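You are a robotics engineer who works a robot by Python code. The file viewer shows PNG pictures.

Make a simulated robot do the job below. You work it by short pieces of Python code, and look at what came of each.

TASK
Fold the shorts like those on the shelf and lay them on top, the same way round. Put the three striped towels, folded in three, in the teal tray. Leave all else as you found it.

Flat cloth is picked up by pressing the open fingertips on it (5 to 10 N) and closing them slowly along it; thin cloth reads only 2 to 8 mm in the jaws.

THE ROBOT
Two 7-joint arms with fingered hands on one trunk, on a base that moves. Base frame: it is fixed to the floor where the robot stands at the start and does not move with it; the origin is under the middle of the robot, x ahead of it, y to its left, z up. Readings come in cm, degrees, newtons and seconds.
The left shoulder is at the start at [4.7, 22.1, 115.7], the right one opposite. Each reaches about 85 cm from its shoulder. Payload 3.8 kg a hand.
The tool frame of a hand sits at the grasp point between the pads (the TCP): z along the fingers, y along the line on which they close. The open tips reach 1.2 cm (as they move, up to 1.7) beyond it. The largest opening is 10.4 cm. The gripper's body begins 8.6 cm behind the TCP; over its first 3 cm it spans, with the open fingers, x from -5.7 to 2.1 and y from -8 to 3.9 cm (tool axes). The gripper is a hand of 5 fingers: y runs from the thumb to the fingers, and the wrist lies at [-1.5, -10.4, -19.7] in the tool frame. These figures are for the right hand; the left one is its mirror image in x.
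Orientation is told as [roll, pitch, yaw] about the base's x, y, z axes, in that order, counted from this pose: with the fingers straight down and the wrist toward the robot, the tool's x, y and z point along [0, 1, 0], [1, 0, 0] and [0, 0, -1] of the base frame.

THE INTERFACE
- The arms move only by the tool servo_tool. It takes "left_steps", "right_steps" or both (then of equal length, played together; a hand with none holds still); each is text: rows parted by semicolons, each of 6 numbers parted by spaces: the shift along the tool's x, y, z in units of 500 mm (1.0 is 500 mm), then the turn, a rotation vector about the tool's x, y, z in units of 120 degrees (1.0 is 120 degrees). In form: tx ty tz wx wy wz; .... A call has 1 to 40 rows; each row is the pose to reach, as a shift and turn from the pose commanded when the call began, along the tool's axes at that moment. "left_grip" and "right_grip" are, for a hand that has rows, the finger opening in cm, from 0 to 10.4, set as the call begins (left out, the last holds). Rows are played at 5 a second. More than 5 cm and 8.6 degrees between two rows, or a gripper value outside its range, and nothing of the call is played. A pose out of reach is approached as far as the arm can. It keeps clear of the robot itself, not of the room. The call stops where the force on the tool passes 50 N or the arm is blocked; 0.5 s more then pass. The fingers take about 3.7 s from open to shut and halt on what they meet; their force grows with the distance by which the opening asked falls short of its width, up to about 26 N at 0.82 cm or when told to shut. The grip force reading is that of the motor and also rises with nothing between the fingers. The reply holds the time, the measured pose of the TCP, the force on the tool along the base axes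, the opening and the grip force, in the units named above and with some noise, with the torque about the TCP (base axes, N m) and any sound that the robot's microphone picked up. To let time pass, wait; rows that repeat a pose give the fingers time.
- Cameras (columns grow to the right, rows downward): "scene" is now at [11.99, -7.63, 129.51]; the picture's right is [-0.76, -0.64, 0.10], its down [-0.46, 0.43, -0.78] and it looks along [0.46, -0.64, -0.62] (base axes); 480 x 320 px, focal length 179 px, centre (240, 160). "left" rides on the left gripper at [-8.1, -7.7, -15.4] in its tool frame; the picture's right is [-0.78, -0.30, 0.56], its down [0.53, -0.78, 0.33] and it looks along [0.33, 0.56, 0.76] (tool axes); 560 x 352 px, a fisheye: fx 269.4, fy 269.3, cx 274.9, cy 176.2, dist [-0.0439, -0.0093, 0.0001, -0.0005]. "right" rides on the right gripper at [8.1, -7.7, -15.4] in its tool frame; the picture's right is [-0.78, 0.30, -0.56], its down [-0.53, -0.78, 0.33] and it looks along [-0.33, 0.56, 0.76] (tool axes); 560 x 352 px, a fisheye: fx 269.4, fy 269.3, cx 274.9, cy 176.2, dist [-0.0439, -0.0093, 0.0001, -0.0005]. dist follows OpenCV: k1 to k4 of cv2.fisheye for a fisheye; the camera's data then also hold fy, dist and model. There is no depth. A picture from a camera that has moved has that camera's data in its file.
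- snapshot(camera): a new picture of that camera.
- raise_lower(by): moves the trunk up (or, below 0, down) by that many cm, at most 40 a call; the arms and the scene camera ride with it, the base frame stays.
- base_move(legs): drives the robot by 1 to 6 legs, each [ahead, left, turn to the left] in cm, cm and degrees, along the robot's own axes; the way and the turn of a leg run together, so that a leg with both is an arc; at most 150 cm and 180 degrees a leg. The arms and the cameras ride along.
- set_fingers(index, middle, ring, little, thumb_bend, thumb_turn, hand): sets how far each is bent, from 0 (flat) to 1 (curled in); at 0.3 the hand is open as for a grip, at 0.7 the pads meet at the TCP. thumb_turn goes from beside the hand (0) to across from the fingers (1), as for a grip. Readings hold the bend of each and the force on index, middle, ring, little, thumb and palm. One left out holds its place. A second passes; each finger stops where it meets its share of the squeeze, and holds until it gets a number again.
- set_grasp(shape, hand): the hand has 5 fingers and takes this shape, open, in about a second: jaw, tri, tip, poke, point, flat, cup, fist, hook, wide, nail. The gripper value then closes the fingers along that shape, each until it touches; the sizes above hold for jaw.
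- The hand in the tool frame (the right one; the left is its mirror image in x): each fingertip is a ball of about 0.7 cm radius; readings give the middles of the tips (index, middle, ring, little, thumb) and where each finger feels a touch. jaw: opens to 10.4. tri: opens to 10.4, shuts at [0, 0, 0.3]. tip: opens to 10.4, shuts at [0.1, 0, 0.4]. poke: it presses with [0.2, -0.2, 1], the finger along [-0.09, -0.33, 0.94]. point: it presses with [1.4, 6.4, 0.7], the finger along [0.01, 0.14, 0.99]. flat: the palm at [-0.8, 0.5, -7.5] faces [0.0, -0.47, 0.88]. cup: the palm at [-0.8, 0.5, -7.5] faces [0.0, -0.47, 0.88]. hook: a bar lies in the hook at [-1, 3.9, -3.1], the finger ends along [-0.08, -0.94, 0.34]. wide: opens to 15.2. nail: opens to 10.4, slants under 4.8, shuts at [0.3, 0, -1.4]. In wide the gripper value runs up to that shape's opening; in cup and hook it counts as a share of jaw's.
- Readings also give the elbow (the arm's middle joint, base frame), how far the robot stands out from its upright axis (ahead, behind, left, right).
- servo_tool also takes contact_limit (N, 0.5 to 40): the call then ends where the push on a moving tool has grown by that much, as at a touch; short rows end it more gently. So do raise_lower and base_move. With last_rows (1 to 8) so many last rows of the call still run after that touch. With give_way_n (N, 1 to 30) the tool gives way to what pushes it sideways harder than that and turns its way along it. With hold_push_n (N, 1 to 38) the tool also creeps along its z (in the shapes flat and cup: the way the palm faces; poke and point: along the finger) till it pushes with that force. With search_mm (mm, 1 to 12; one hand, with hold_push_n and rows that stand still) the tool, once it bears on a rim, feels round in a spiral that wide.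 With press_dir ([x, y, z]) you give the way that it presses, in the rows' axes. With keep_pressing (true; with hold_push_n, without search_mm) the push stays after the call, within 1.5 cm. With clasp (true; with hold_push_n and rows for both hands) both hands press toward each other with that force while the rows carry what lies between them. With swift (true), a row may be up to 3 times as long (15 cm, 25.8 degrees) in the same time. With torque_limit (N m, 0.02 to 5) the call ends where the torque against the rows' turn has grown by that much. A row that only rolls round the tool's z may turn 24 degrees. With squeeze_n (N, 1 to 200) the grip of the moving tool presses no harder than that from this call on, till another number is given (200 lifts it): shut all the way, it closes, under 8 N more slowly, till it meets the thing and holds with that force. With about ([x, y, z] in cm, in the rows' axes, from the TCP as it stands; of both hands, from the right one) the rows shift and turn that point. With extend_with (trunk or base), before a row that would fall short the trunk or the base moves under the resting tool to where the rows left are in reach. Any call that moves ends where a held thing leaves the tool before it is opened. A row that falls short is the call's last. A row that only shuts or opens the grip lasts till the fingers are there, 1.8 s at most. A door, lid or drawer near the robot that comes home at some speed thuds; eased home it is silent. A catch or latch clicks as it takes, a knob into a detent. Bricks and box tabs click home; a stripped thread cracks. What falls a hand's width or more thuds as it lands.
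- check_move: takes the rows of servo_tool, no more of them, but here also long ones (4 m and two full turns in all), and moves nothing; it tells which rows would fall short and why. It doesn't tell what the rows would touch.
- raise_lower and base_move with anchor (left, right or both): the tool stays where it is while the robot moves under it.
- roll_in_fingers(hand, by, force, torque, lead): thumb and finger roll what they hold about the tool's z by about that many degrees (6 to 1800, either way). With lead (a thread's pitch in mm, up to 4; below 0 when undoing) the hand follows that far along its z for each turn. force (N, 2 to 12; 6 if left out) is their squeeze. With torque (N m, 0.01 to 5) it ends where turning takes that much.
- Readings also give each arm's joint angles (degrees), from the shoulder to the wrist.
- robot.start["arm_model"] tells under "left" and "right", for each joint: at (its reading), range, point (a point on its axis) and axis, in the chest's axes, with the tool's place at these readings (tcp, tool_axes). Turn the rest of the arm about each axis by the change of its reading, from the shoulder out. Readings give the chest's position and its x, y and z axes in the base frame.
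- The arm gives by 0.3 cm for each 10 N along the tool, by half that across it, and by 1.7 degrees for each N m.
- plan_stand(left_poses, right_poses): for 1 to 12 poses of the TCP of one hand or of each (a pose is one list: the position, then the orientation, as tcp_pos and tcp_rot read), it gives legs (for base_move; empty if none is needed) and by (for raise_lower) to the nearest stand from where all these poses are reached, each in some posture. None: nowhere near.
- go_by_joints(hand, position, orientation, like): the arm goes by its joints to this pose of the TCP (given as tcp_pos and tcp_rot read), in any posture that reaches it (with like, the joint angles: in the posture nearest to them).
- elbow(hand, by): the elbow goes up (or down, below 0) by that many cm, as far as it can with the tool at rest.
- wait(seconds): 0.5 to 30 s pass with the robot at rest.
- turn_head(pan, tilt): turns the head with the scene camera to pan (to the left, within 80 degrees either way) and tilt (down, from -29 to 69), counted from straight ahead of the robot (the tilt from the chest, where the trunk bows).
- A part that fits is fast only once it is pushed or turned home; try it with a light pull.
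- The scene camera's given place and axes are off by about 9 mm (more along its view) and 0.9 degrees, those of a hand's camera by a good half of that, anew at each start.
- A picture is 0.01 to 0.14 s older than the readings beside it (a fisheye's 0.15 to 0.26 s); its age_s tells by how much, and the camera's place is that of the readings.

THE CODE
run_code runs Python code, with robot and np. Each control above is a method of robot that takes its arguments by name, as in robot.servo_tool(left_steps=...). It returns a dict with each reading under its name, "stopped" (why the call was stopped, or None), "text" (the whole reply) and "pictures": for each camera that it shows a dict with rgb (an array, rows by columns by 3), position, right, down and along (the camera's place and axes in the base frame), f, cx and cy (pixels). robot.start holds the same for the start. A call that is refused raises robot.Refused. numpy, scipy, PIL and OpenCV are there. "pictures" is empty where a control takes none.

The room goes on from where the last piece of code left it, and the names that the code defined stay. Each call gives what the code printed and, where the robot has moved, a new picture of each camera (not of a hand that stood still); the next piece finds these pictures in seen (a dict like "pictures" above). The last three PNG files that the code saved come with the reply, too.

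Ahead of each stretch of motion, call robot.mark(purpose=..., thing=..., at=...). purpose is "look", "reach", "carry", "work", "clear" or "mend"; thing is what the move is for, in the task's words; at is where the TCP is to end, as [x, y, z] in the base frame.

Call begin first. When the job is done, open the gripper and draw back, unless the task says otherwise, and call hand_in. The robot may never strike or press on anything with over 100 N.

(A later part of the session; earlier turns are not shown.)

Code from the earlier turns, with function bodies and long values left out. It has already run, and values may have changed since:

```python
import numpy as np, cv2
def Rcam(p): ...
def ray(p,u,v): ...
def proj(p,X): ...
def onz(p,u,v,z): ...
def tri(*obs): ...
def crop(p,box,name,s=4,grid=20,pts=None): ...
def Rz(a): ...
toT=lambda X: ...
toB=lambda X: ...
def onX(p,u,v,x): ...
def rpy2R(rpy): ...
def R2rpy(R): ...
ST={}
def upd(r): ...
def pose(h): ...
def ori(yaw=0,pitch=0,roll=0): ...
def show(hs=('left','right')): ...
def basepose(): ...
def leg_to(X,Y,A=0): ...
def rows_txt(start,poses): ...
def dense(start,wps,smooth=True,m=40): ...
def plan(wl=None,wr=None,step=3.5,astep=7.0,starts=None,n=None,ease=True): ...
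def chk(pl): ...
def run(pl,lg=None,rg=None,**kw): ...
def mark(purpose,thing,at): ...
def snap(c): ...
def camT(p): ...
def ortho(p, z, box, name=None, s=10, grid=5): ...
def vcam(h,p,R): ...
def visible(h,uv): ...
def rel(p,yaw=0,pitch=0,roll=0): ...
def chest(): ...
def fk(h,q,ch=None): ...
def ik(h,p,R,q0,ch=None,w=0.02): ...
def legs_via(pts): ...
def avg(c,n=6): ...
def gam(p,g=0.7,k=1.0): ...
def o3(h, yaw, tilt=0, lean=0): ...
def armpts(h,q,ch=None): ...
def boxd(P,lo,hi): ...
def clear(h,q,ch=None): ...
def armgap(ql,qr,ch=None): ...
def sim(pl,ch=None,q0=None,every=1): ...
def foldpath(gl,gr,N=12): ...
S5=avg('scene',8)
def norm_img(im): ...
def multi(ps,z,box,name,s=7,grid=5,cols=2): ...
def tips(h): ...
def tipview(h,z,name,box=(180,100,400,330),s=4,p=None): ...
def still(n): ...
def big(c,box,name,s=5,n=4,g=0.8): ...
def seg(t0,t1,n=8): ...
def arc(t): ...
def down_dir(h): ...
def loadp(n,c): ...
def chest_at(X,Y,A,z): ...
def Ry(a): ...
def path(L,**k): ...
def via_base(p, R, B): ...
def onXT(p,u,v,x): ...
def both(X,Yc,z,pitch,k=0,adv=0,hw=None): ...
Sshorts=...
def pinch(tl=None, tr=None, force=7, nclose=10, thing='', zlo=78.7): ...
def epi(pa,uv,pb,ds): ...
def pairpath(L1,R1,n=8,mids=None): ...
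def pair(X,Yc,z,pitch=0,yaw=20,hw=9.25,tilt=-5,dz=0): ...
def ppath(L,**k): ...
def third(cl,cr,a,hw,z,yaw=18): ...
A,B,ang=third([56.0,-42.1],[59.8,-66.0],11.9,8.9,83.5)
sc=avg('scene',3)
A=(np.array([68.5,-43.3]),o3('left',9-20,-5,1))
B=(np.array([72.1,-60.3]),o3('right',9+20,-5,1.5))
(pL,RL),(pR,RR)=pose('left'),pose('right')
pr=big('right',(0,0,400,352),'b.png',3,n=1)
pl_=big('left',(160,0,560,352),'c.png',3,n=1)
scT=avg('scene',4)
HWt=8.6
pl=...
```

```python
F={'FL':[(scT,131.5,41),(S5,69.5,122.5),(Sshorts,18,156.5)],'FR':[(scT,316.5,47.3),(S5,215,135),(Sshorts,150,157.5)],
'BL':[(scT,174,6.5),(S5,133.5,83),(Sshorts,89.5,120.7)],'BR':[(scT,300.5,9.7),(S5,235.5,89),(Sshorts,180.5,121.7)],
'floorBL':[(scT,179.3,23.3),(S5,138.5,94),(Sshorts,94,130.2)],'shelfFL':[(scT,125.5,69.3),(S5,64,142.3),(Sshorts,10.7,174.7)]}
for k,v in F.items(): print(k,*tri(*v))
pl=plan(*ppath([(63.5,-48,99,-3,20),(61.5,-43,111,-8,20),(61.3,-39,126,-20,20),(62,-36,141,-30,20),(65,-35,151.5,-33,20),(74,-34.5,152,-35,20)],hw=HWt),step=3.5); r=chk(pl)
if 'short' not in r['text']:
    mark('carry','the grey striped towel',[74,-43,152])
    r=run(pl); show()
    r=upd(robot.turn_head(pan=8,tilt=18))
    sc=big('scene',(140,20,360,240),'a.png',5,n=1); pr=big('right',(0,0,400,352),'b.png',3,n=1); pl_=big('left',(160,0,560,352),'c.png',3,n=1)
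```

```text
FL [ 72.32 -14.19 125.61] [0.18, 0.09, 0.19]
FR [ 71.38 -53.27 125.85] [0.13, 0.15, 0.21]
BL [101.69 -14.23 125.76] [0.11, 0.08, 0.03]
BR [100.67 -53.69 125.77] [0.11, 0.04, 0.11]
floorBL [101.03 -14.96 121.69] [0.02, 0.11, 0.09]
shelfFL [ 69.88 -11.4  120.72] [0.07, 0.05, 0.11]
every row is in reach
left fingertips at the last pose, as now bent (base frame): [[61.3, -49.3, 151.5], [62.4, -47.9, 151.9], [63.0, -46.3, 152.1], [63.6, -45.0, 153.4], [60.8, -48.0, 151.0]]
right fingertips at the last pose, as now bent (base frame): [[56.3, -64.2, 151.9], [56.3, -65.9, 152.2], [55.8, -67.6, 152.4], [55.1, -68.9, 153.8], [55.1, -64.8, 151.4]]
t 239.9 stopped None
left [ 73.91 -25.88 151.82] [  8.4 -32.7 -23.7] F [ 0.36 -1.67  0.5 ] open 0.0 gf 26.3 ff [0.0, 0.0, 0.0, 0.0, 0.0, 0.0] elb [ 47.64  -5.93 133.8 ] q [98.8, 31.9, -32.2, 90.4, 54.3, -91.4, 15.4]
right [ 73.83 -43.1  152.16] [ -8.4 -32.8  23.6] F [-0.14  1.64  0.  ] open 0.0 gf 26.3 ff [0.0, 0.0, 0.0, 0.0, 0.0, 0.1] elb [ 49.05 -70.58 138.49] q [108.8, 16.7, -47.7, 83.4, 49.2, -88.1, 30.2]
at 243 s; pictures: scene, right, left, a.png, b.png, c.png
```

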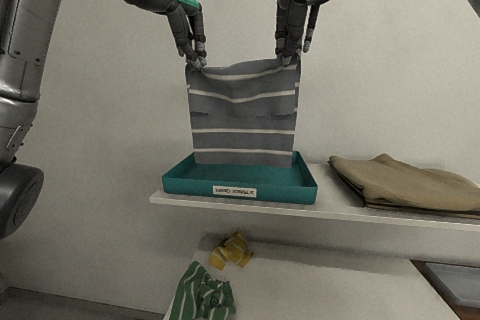

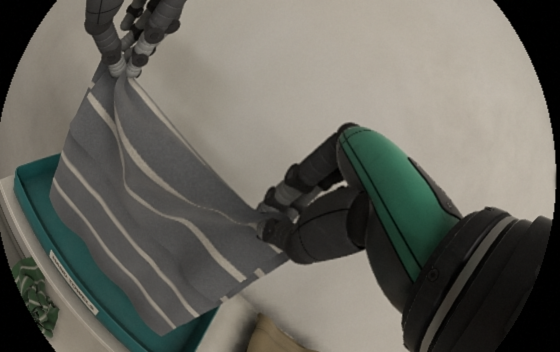

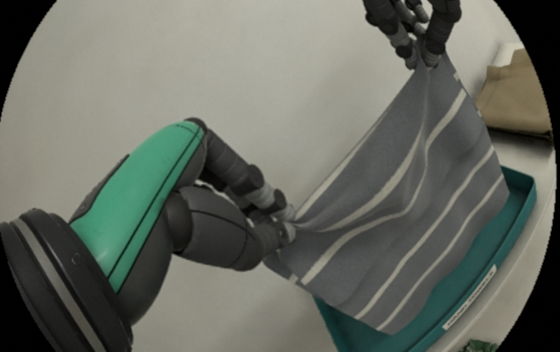

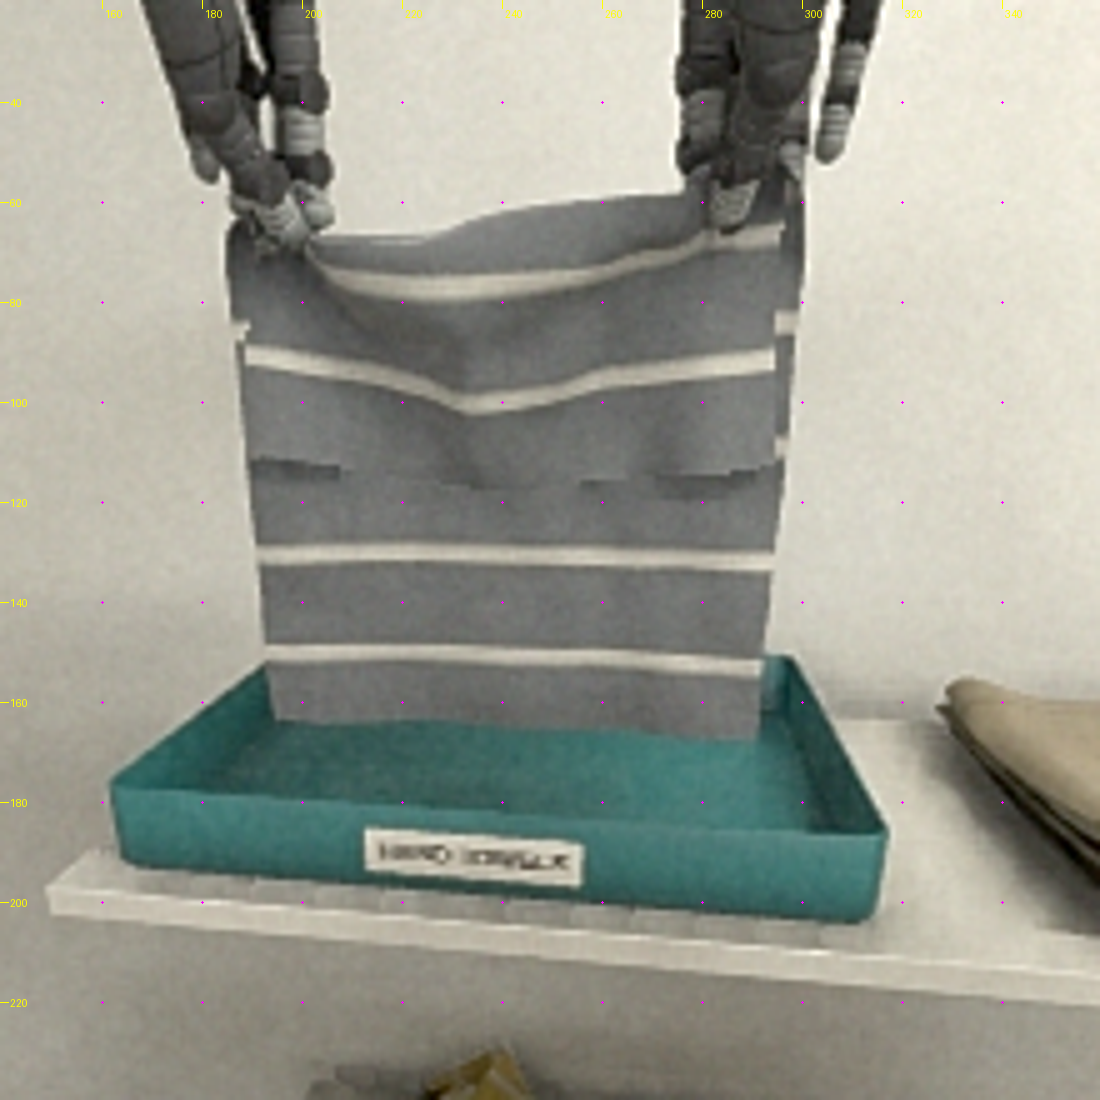

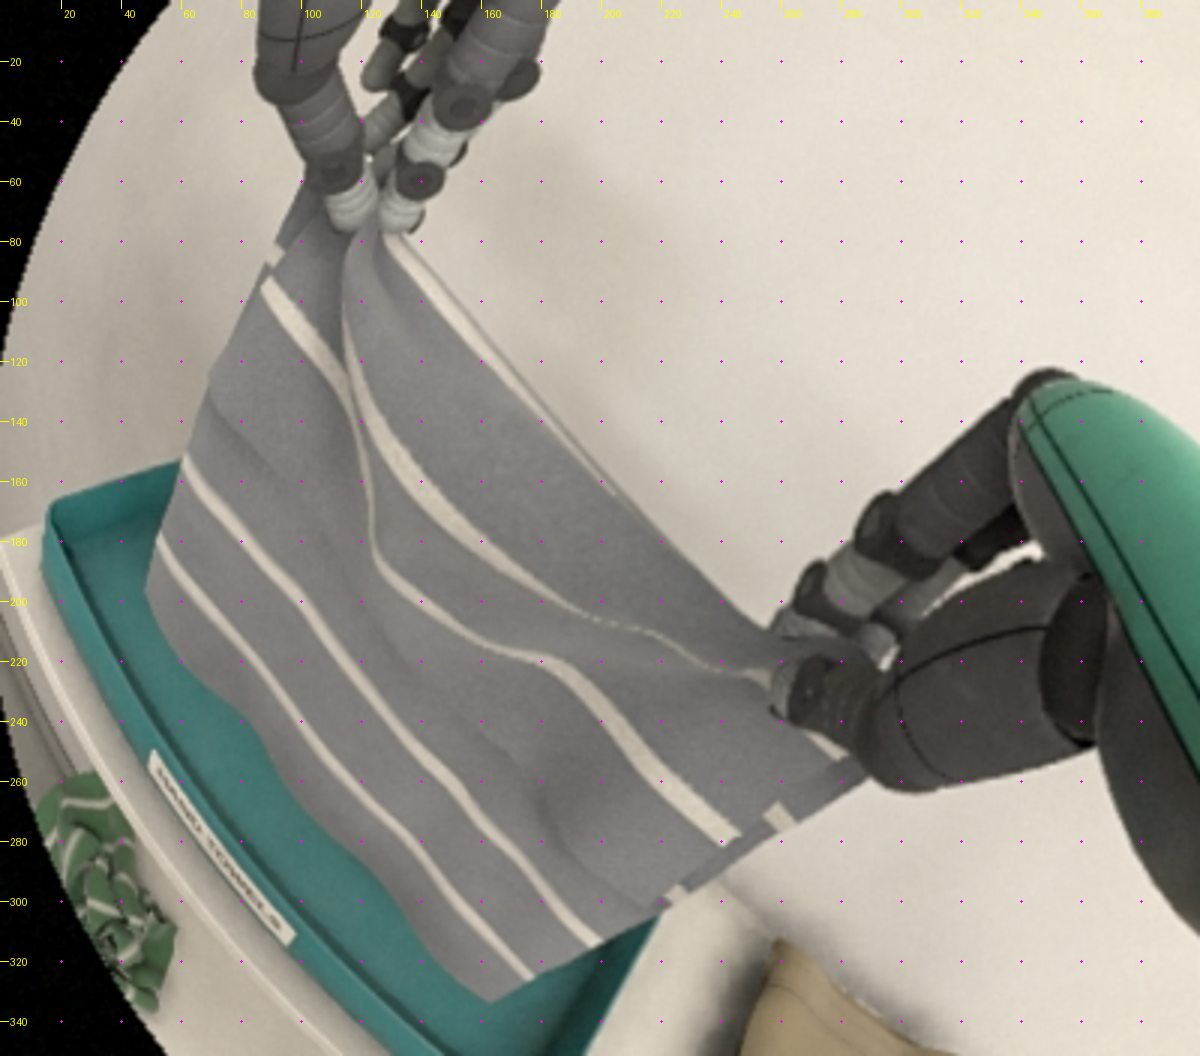

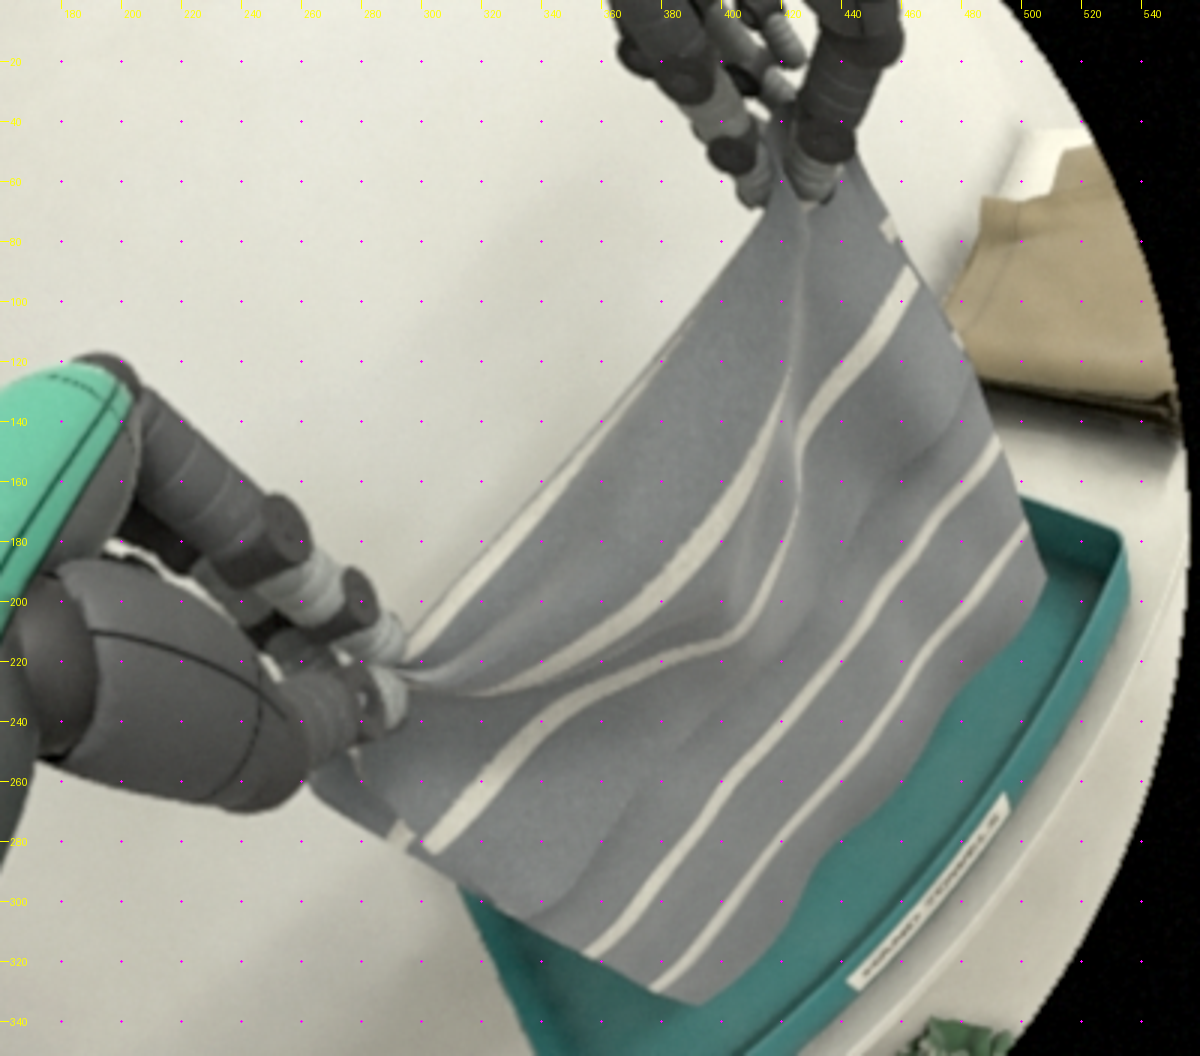

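```python
print('BL',tri((sc,194.5,163.5),(pr,48,197),(pl_,393,334)))
print('BR',tri((sc,291,167.5),(pr,163,333),(pl_,509,193)))
print('flapL',tri((sc,189.5,111),(pr,69,131),(pl_,335,305)))
print('flapR',tri((sc,294.5,113),(pr,219,303),(pl_,483,129)))
print('s7L',tri((sc,192.5,149.7),(pr,52,179),(pl_,377,330)),'s6L',tri((sc,191,130.5),(pr,60,156),(pl_,356,317)))
print(proj(sc,pose('left')[0]),proj(sc,pose('right')[0]))
```

```text
BL (array([ 74.77, -22.84, 128.64]), [0.33, 0.52, 0.6])
BR (array([ 74.62, -46.98, 128.8 ]), [0.5, 1.22, 0.8])
flapL (array([ 73.61, -23.32, 141.99]), [0.25, 0.07, 0.2])
flapR (array([ 74.25, -46.46, 141.54]), [0.54, 0.73, 0.65])
s7L (array([ 74.71, -22.57, 132.39]), [0.21, 0.4, 0.41]) s6L (array([ 74.45, -22.85, 137.35]), [0.25, 0.14, 0.33])
[198.2   63.93] [280.09  59.64]
at 243 s; pictures: none, as the robot has not moved
```

```python
import inspect
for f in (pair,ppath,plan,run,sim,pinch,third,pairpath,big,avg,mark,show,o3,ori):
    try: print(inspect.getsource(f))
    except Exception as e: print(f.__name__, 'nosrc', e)
show(['left','right'])
```

```text
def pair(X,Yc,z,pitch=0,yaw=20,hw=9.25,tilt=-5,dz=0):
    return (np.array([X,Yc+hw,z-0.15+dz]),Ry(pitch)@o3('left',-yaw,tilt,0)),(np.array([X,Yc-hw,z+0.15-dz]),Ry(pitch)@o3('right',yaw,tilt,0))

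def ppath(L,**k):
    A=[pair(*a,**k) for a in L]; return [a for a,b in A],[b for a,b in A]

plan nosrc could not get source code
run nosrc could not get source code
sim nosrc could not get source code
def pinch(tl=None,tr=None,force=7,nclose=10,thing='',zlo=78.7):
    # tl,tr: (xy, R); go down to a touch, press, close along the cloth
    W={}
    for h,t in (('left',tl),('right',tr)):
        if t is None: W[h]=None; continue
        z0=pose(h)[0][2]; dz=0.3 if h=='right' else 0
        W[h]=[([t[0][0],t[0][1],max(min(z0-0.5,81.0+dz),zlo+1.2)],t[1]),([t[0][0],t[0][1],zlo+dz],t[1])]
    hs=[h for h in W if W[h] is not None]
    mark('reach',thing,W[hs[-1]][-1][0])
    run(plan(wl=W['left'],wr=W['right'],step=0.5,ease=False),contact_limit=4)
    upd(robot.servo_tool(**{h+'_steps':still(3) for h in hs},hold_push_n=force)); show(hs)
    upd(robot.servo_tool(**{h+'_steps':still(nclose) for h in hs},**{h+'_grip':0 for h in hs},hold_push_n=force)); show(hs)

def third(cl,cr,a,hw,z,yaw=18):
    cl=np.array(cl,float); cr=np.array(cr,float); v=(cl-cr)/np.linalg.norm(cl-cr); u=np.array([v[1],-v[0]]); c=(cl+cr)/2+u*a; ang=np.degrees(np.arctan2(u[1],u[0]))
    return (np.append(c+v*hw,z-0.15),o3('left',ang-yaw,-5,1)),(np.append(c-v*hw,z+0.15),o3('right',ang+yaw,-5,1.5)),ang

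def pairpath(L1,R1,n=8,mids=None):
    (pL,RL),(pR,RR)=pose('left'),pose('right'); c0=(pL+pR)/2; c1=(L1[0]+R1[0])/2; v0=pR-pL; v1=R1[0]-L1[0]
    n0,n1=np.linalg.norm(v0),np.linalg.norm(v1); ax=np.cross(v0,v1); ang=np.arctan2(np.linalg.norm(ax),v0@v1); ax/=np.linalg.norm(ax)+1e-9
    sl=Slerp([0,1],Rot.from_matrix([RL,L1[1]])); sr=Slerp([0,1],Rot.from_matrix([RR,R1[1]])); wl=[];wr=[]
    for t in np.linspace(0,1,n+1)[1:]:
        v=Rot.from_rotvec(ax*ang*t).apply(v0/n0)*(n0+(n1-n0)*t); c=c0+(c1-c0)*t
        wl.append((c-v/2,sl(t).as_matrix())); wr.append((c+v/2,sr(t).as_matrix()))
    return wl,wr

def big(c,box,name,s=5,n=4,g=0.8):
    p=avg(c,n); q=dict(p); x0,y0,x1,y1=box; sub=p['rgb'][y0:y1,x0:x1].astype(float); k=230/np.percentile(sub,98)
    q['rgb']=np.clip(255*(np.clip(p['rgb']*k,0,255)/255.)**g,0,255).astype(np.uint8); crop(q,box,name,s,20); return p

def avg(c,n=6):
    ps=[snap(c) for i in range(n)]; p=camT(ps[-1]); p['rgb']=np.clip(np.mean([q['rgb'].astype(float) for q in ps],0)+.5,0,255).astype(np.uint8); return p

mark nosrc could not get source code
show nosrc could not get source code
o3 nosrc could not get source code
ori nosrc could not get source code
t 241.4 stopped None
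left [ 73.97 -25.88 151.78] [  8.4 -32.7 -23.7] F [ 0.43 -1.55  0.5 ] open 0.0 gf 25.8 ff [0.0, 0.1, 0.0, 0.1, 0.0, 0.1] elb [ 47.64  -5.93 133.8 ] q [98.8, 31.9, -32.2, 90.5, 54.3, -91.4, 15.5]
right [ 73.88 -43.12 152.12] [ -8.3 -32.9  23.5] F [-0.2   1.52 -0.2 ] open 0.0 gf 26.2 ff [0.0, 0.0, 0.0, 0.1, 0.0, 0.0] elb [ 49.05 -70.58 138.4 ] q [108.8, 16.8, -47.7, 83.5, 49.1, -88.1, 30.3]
at 243 s; pictures: none, as the robot has not moved
```

```python
import os
print(os.listdir('.')[:200])
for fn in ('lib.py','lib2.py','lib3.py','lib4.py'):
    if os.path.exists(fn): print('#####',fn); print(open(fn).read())
from PIL import Image
ps={c:avg(c,3) for c in ('scene','left','right')}
for c in ps: Image.fromarray(ps[c]['rgb']).resize((ps[c]['rgb'].shape[1]*2,ps[c]['rgb'].shape[0]*2),Image.LANCZOS).save(c+'_n.png')
```

```text
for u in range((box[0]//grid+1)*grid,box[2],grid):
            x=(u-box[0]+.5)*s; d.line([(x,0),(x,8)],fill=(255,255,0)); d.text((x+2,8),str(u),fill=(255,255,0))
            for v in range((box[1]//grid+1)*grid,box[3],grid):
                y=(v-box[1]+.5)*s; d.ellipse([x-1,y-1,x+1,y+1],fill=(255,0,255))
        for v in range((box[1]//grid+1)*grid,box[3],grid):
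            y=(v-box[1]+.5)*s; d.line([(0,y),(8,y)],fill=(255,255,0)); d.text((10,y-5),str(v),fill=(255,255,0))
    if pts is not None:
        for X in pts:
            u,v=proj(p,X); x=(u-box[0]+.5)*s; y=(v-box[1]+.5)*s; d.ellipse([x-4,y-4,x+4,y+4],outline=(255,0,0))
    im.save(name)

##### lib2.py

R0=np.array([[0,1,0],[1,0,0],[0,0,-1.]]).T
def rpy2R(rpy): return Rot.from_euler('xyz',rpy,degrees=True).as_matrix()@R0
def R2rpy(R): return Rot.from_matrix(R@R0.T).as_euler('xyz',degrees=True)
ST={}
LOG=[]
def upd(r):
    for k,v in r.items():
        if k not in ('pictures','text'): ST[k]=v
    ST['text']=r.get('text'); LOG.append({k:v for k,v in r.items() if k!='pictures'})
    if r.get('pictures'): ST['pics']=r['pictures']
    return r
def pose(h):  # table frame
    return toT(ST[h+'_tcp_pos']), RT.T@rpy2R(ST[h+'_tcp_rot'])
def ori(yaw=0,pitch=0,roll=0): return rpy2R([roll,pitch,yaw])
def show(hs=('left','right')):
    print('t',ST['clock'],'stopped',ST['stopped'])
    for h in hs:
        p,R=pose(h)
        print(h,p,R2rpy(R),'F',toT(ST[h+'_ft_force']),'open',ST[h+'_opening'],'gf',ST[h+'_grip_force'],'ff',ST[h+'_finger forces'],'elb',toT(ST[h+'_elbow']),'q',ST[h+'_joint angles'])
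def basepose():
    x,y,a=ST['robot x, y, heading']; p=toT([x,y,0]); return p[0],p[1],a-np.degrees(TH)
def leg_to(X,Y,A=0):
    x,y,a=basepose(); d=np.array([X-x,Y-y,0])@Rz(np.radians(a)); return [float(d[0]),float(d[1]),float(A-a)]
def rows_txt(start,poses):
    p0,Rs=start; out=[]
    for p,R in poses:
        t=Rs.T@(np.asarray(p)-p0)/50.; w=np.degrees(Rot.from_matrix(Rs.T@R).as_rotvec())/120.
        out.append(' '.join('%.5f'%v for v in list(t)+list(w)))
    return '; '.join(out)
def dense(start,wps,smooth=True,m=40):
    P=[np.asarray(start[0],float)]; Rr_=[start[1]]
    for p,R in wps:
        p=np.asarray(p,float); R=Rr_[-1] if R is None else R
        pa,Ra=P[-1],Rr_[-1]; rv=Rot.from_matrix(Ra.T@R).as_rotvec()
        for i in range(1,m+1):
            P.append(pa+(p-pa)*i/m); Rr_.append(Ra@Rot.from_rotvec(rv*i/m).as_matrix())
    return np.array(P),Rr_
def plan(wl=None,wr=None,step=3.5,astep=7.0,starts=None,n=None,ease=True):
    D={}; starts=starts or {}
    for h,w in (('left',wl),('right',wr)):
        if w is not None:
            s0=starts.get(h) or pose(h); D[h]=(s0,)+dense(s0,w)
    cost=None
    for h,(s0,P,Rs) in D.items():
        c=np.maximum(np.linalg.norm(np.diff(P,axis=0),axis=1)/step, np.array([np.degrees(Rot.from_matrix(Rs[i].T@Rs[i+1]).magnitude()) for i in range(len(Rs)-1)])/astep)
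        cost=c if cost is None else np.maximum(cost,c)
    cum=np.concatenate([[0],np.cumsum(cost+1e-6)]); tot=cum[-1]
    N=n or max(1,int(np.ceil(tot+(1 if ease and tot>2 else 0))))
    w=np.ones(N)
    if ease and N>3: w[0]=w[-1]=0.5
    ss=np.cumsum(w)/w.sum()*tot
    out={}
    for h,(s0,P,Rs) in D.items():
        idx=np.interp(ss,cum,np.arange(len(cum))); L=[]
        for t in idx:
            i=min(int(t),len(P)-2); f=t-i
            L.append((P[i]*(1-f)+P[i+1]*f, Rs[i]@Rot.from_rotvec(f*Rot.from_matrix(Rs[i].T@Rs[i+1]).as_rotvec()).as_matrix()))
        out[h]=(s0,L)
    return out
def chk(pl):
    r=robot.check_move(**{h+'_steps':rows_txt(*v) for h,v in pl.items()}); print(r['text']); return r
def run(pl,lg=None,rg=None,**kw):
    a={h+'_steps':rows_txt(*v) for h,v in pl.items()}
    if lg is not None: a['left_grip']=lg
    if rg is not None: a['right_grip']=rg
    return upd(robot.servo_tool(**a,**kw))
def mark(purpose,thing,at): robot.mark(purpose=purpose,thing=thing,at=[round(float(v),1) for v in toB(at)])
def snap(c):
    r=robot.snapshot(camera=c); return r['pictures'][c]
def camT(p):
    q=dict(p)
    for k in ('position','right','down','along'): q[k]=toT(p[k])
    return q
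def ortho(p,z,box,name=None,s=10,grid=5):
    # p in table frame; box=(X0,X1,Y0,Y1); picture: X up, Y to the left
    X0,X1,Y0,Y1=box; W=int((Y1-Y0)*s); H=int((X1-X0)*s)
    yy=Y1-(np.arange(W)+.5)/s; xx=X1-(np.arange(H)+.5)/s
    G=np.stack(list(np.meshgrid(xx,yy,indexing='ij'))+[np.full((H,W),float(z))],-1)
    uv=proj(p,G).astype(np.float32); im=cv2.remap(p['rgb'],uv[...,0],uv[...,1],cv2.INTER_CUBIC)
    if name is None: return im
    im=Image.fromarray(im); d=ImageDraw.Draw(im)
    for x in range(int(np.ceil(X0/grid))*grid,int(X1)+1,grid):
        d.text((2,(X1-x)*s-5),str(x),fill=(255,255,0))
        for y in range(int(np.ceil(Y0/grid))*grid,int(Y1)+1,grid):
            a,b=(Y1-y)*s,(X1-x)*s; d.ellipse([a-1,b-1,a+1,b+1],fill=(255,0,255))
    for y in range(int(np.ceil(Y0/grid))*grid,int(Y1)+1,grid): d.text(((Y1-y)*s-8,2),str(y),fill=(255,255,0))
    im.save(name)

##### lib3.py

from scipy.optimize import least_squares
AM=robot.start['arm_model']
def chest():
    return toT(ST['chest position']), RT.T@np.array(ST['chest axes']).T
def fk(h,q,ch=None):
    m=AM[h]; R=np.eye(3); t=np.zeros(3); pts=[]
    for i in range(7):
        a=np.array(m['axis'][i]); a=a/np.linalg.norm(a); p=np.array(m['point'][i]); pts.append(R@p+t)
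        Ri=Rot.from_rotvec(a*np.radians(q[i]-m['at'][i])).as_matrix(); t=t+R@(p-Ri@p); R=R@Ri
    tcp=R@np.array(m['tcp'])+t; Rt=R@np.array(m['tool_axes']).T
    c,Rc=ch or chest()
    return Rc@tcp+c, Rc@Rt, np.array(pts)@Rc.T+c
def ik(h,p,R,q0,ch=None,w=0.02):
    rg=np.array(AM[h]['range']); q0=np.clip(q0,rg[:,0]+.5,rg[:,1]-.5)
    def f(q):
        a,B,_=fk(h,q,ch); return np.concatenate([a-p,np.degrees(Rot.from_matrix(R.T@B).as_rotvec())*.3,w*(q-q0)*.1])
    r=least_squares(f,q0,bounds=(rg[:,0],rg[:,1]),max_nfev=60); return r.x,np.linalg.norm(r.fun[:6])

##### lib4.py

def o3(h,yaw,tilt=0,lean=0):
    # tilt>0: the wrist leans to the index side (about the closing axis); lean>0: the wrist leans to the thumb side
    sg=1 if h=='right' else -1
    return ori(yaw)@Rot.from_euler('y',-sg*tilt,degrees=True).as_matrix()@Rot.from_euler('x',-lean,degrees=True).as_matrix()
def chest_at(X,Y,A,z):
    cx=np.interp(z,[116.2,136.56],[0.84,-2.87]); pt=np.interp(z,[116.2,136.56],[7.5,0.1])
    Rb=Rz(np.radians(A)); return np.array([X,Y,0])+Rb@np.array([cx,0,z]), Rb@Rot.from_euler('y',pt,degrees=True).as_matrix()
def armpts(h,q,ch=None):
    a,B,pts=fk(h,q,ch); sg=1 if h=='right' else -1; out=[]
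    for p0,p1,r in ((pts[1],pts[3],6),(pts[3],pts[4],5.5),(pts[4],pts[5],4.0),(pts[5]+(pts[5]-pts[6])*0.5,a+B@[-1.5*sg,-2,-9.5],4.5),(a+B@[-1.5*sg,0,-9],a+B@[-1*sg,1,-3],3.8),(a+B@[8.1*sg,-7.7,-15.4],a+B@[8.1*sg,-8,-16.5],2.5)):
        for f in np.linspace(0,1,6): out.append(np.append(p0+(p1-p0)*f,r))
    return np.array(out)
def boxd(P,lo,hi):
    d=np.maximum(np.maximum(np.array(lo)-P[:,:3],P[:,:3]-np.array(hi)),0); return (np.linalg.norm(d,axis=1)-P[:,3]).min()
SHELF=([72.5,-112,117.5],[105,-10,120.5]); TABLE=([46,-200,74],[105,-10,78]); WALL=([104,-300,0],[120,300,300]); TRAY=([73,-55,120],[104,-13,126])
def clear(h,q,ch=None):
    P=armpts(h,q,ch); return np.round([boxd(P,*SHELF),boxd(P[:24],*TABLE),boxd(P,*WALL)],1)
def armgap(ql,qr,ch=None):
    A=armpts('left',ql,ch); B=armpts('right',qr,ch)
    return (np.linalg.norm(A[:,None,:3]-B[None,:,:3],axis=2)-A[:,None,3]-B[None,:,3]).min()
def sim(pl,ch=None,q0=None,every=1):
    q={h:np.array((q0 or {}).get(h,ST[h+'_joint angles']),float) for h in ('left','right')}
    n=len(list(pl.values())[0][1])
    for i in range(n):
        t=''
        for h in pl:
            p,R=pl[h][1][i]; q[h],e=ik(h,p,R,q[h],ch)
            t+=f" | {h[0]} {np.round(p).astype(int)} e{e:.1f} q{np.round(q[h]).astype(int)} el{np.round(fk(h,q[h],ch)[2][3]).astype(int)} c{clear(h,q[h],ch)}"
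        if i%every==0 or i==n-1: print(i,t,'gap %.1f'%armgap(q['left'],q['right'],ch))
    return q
at 243 s; pictures: scene_n.png, left_n.png, right_n.png
```

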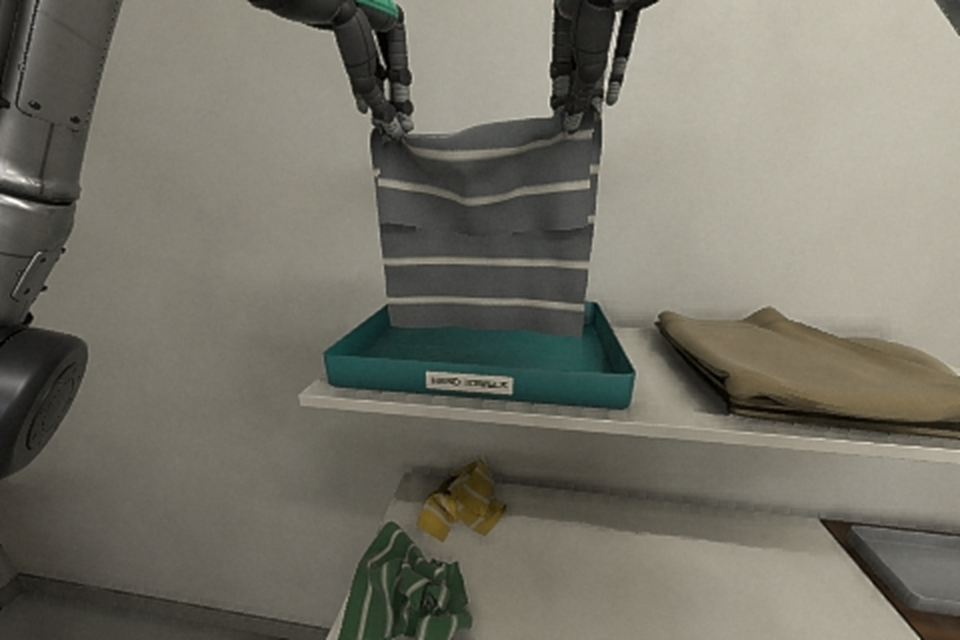

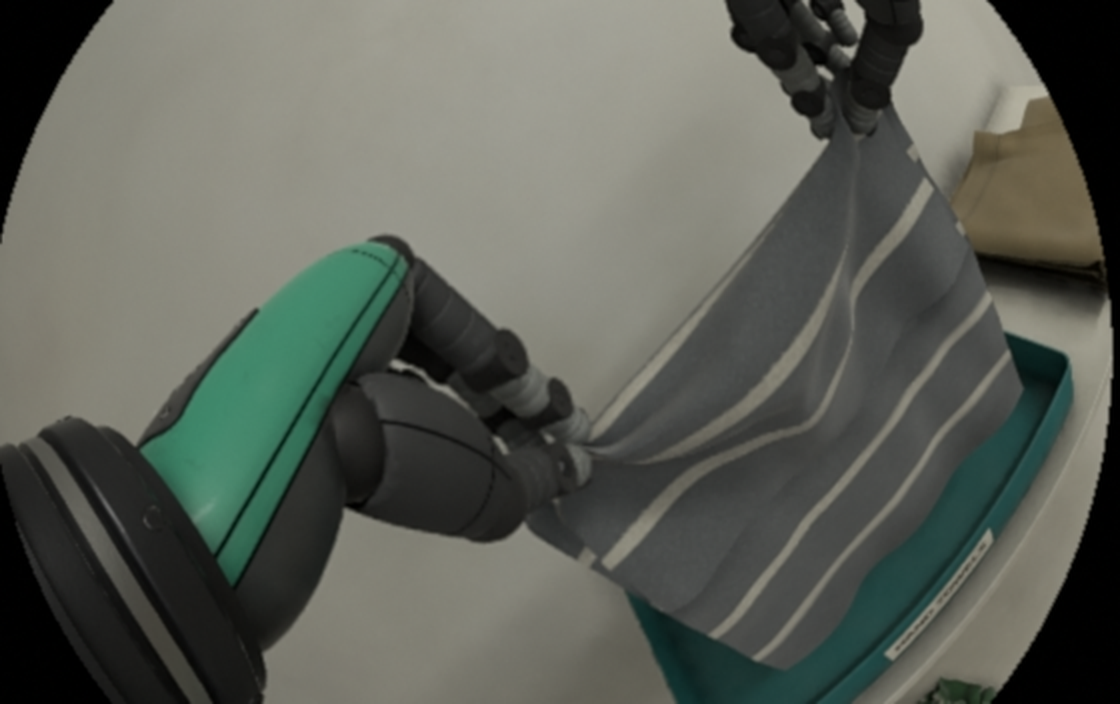

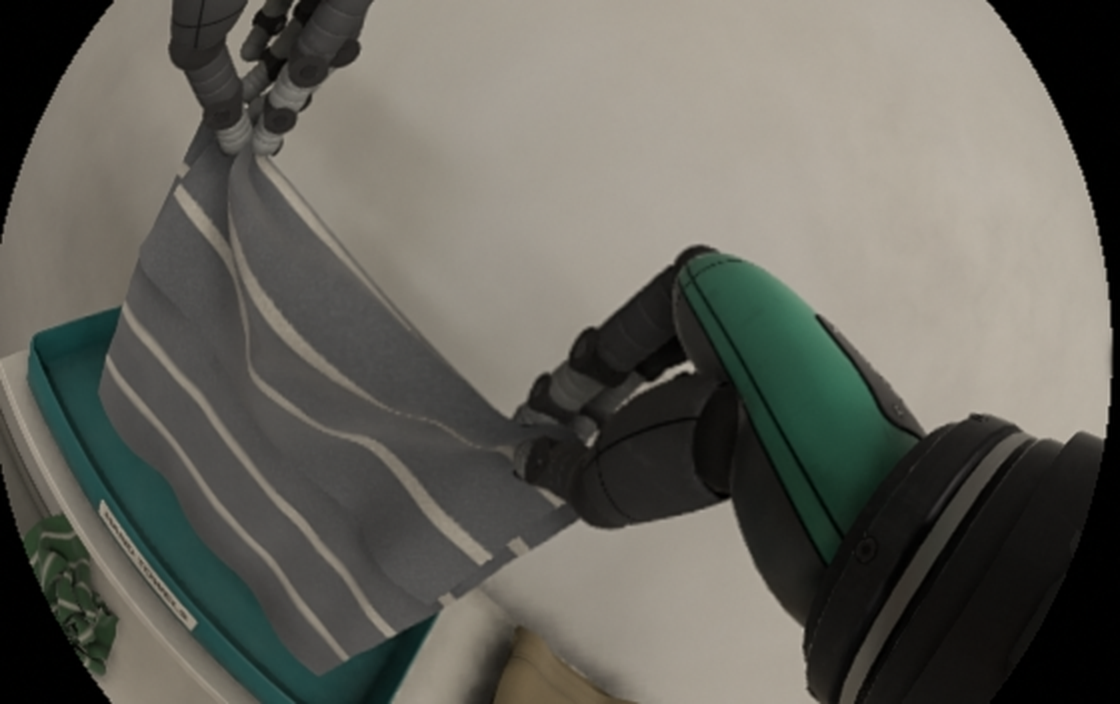

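```python
HWt=8.55
def laypath(Xe,z0,Yc,S=23.3,a=12.5):
    return [(Xe-4,Yc,z0+S+4.5,-35,20),(Xe-0.8,Yc,z0+S,-35,20),(Xe+2.5,Yc,z0+S-2.3,-36,20),(Xe+8,Yc,z0+S-7.8,-38,20),(Xe+a+0.8,Yc,z0+S-12.8,-40,20),
            (Xe+a-0.2,Yc,z0+8.8,-39,20),(Xe+8,Yc,z0+5.8,-34,20),(Xe+2.5,Yc,z0+3,-28,20)]
LP=laypath(84,121,-33.7)
wl,wr=ppath(LP,hw=HWt); pl=plan(wl,wr,step=2.0)
chk(pl); sim(pl,every=2)
```

```text
every row is in reach
left fingertips at the last pose, as now bent (base frame): [[73.3, -52.6, 123.6], [74.4, -51.2, 123.8], [75.1, -49.7, 124.1], [75.9, -48.4, 125.4], [72.9, -51.4, 123.2]]
right fingertips at the last pose, as now bent (base frame): [[68.6, -67.5, 123.9], [68.5, -69.2, 124.1], [68.0, -71.0, 124.4], [67.5, -72.3, 125.7], [67.3, -68.3, 123.6]]
0  | l [ 75 -26 151] e0.0 q[ 98  32 -32  90  54 -90  15] el[ 48  -6 133] c[19.5 48.  24.9] | r [ 75 -43 152] e0.0 q[108  17 -48  83  49 -87  30] el[ 49 -70 138] c[20.7 49.3 25. ] gap 4.7
2  | l [ 78 -25 150] e0.0 q[ 96  31 -33  86  53 -85  12] el[ 48  -6 133] c[18.7 47.4 21.5] | r [ 78 -43 150] e0.0 q[106  15 -50  78  47 -82  28] el[ 50 -70 137] c[19.8 49.1 21.6] gap 4.7
4  | l [ 81 -25 147] e0.0 q[ 93  31 -34  84  52 -81  10] el[ 48  -6 131] c[17.8 46.6 18.7] | r [ 81 -42 147] e0.0 q[104  15 -51  75  46 -77  27] el[ 50 -69 136] c[18.6 48.7 18.7] gap 4.7
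6  | l [ 83 -25 144] e0.0 q[ 89  31 -35  83  50 -76   9] el[ 48  -6 129] c[16.1 45.2 16.4] | r [ 83 -42 144] e0.0 q[100  15 -53  75  44 -73  27] el[ 51 -70 134] c[17.2 48.  16.4] gap 4.7
8  | l [ 87 -25 142] e0.0 q[ 87  30 -36  79  49 -70   7] el[ 49  -7 128] c[14.3 44.4 13.2] | r [ 87 -42 142] e0.0 q[ 98  14 -54  70  42 -67  25] el[ 51 -69 133] c[16.  47.5 13.2] gap 4.7
10  | l [ 89 -25 139] e0.0 q[ 84  29 -37  76  47 -65   5] el[ 49  -7 127] c[12.2 43.2 10.5] | r [ 89 -42 139] e0.0 q[ 95  13 -55  67  40 -62  24] el[ 51 -68 132] c[14.  46.7 10.5] gap 4.7
12  | l [ 92 -25 136] e0.0 q[ 82  27 -38  71  46 -59   3] el[ 49  -8 126] c[10.2 42.1  7.8] | r [ 92 -42 137] e0.0 q[ 93  12 -56  62  39 -55  23] el[ 51 -68 131] c[12.  46.   7.8] gap 4.7
14  | l [ 95 -25 134] e0.0 q[ 81  25 -39  65  46 -52  -1] el[ 50  -9 125] c[ 8.4 41.4  5. ] | r [ 95 -42 134] e0.0 q[ 92   9 -57  55  38 -49  21] el[ 52 -66 130] c[10.1 45.5  5. ] gap 4.7
16  | l [ 97 -25 131] e0.0 q[ 80  23 -39  60  46 -47  -3] el[ 50 -10 125] c[ 6.8 40.7  3. ] | r [ 97 -42 131] e0.0 q[ 90   7 -58  49  37 -43  20] el[ 52 -65 129] c[ 8.5 44.9  3. ] gap 4.7
18  | l [ 94 -25 128] e0.0 q[ 75  27 -39  70  45 -52   2] el[ 49  -8 123] c[ 6.9 38.6  5.7] | r [ 94 -42 128] e0.0 q[ 86  12 -59  61  35 -49  25] el[ 51 -68 127] c[ 7.3 42.9  5.7] gap 4.7
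20  | l [ 91 -25 126] e0.0 q[ 71  32 -39  80  45 -57   7] el[ 47  -6 121] c[ 4.9 37.2  8.8] | r [ 91 -42 126] e0.0 q[ 83  16 -59  72  35 -56  29] el[ 51 -70 125] c[ 5.2 41.5  8.8] gap 4.7
22  | l [ 87 -25 124] e0.0 q[ 67  36 -38  88  46 -62  11] el[ 46  -4 120] c[ 3.2 36.3 12. ] | r [ 87 -42 125] e0.0 q[ 81  20 -59  81  36 -62  32] el[ 50 -72 124] c[ 3.5 40.3 12. ] gap 4.7
23  | l [ 86 -25 124] e0.0 q[ 66  36 -38  90  46 -63  12] el[ 46  -4 120] c[ 2.8 36.1 12.9] | r [ 86 -42 124] e0.0 q[ 80  20 -59  83  37 -63  33] el[ 50 -72 124] c[ 3.1 40.1 12.9] gap 4.7
at 243 s; pictures: scene
```

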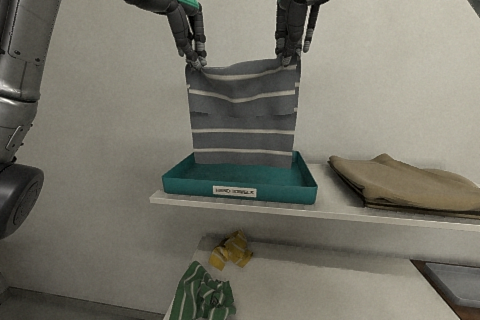

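```python
wl,wr=ppath(LP[:3],hw=HWt); mark('carry','grey striped towel',wr[-1][0])
run(plan(wl,wr,step=1.3)); show()
ps={c:avg(c,3) for c in ('scene','left','right')}
big('scene',(140,60,340,220),'a.png',5)
for c in ('left','right'): Image.fromarray(ps[c]['rgb']).resize((1120,704),Image.LANCZOS).save(c+'_n.png')
```

```text
t 246.7 stopped None
left [ 86.45 -25.16 141.87] [  9.  -33.3 -24.7] F [ 0.36 -1.04  0.5 ] open 0.0 gf 26.3 ff [0.1, 0.0, 0.0, 0.1, 0.0, 0.0] elb [ 48.68  -6.81 128.71] q [87.0, 30.2, -36.3, 78.9, 49.6, -70.5, 6.6]
right [ 86.43 -42.27 142.21] [ -9.1 -33.4  24.5] F [ 0.05  1.08 -0.1 ] open 0.0 gf 25.9 ff [0.1, 0.1, 0.1, 0.0, 0.0, 0.0] elb [ 50.86 -68.78 133.  ] q [97.3, 13.6, -52.7, 70.7, 41.6, -68.0, 24.2]
at 247 s; pictures: scene, right, left, a.png, left_n.png, right_n.png
```

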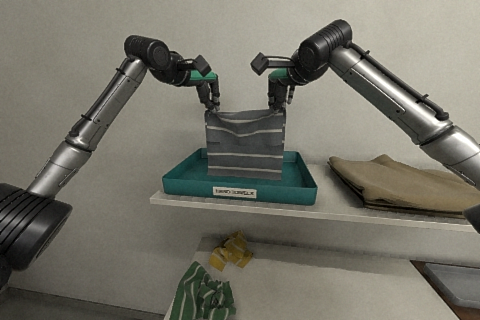

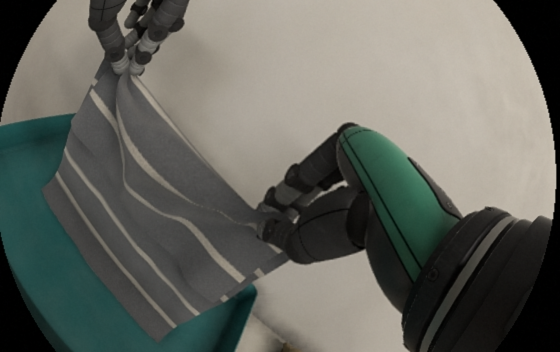

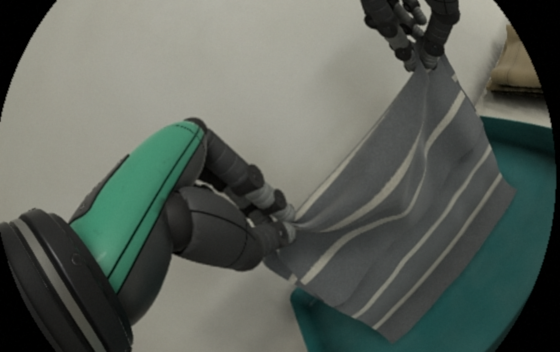

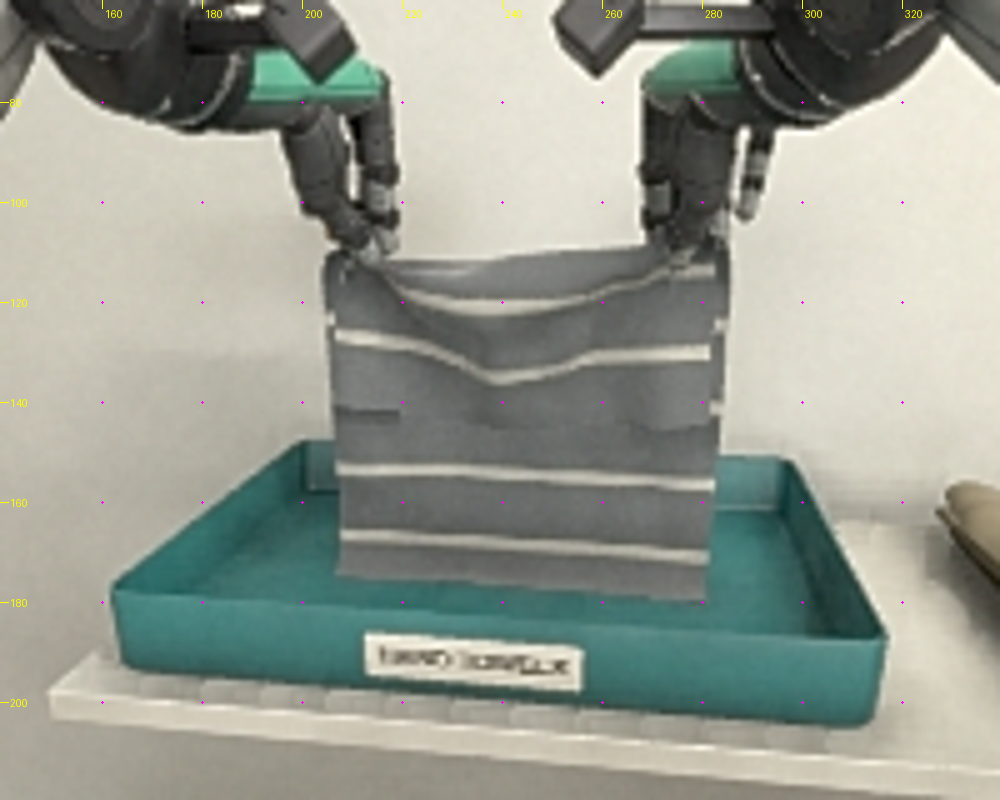

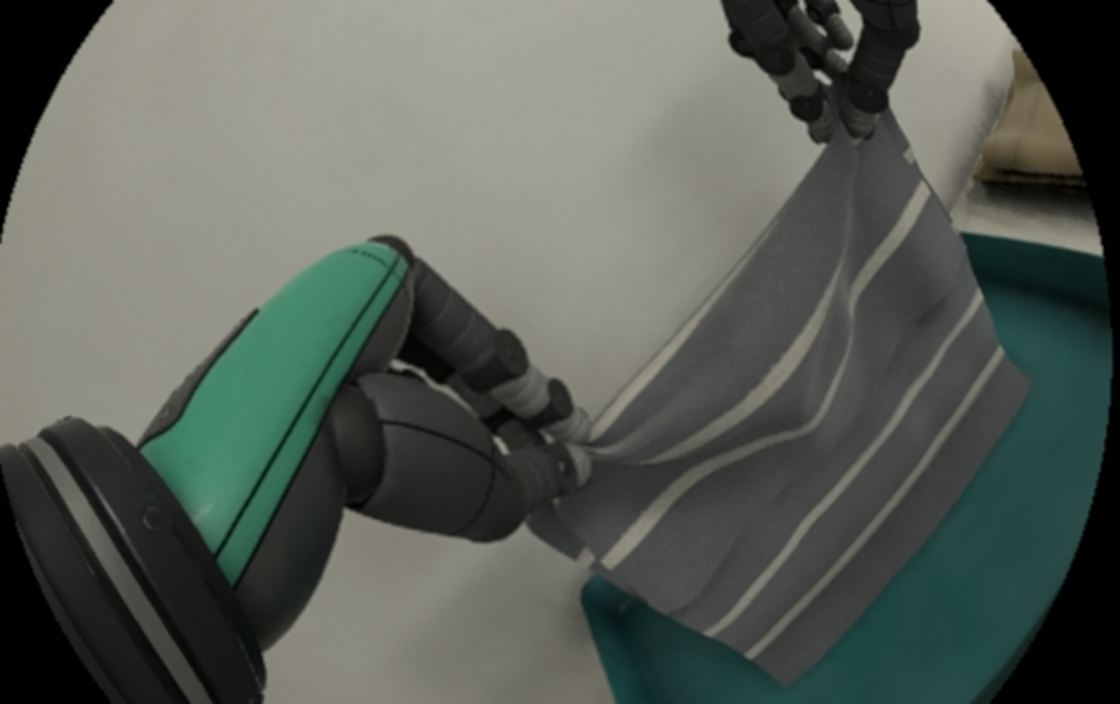

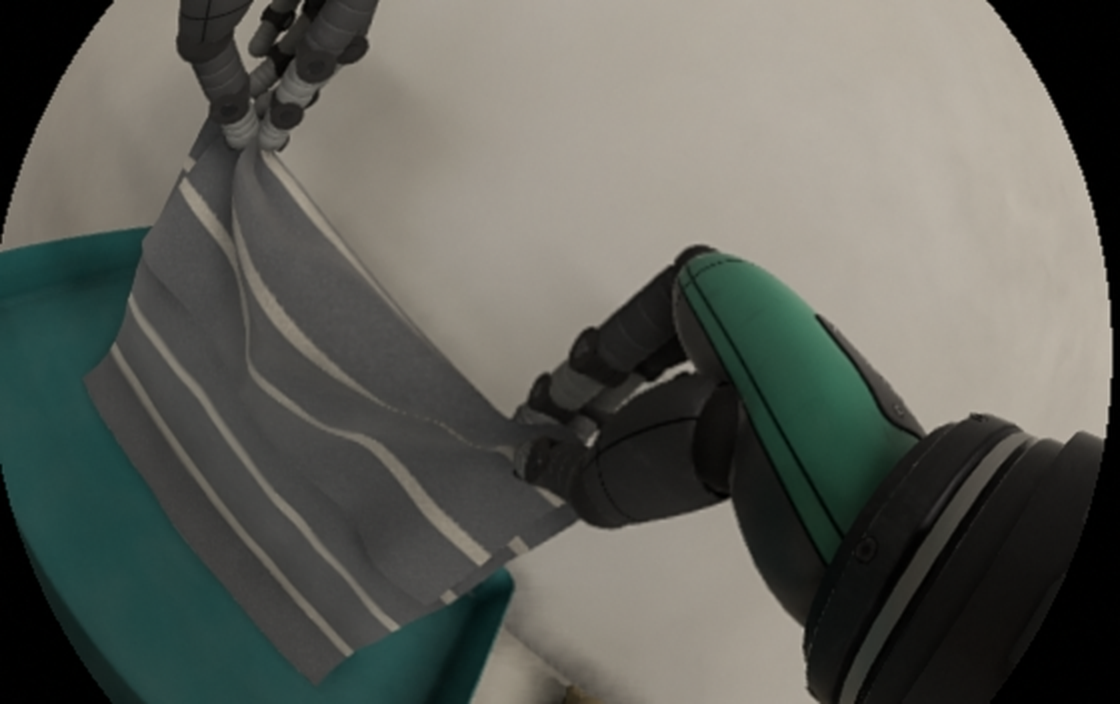

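```python
s,l,r=ps['scene'],ps['left'],ps['right']
print(tri((s,207.3,174.5),(l,393,342.5),(r,42.5,190)))
print(tri((s,280.5,179.5),(l,515.5,190),(r,158,342)))
print(tri((l,393,342.5),(r,42.5,190)),tri((l,515.5,190),(r,158,342)))
print('stripe1',tri((s,207.3,166),(l,374,327),(r,56,173)),tri((s,281,171),(l,501,175),(r,175,326)))
print('flap end',tri((s,206.3,142),(r,71.5,121)),tri((s,281,145),(l,481.5,120)))
```

```text
(array([ 85.71, -22.08, 120.72]), [0.18, 0.49, 0.63])
(array([ 85.2 , -45.92, 120.54]), [0.4, 0.59, 0.92])
(array([ 84.56, -22.92, 122.88]), [0.43, 0.43]) (array([ 83.53, -44.47, 123.67]), [0.5, 0.5])
stripe1 (array([ 87.96, -21.7 , 122.92]), [0.27, 0.52, 0.52]) (array([ 87.55, -46.07, 122.52]), [0.45, 0.67, 1.04])
flap end (array([ 87.35, -21.58, 131.67]), [0.44, 0.44]) (array([ 86.31, -45.92, 131.63]), [0.26, 0.26])
at 247 s; pictures: none, as the robot has not moved
```

```python
wl,wr=ppath([(92.3,-33.7,136.5,-38,20),(97.3,-33.7,131.7,-40,20)],hw=HWt); mark('work','grey striped towel',wr[-1][0])
run(plan(wl,wr,step=1.2),contact_limit=8); show()
ps={c:avg(c,3) for c in ('scene','left','right')}
big('scene',(160,90,320,210),'a.png',6)
for c in ('left','right'): Image.fromarray(ps[c]['rgb']).resize((1120,704),Image.LANCZOS).save(c+'_n.png')
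```

```text
t 253.8 stopped None
left [ 97.33 -25.14 131.58] [ 11.  -37.5 -24.9] F [ 0.74 -1.23  0.4 ] open 0.0 gf 26.1 ff [0.0, 0.0, 0.0, 0.1, 0.1, 0.0] elb [ 50.1  -10.65 125.3 ] q [80.5, 22.2, -38.7, 58.6, 45.6, -46.5, -3.5]
right [ 97.33 -42.29 131.86] [-10.9 -37.2  25.3] F [-0.02  1.58 -0.2 ] open 0.0 gf 25.9 ff [0.0, 0.0, 0.0, 0.0, 0.0, 0.0] elb [ 51.62 -64.51 129.39] q [90.3, 5.2, -55.3, 46.9, 35.9, -43.0, 17.4]
at 254 s; pictures: scene, right, left, a.png, left_n.png, right_n.png
```

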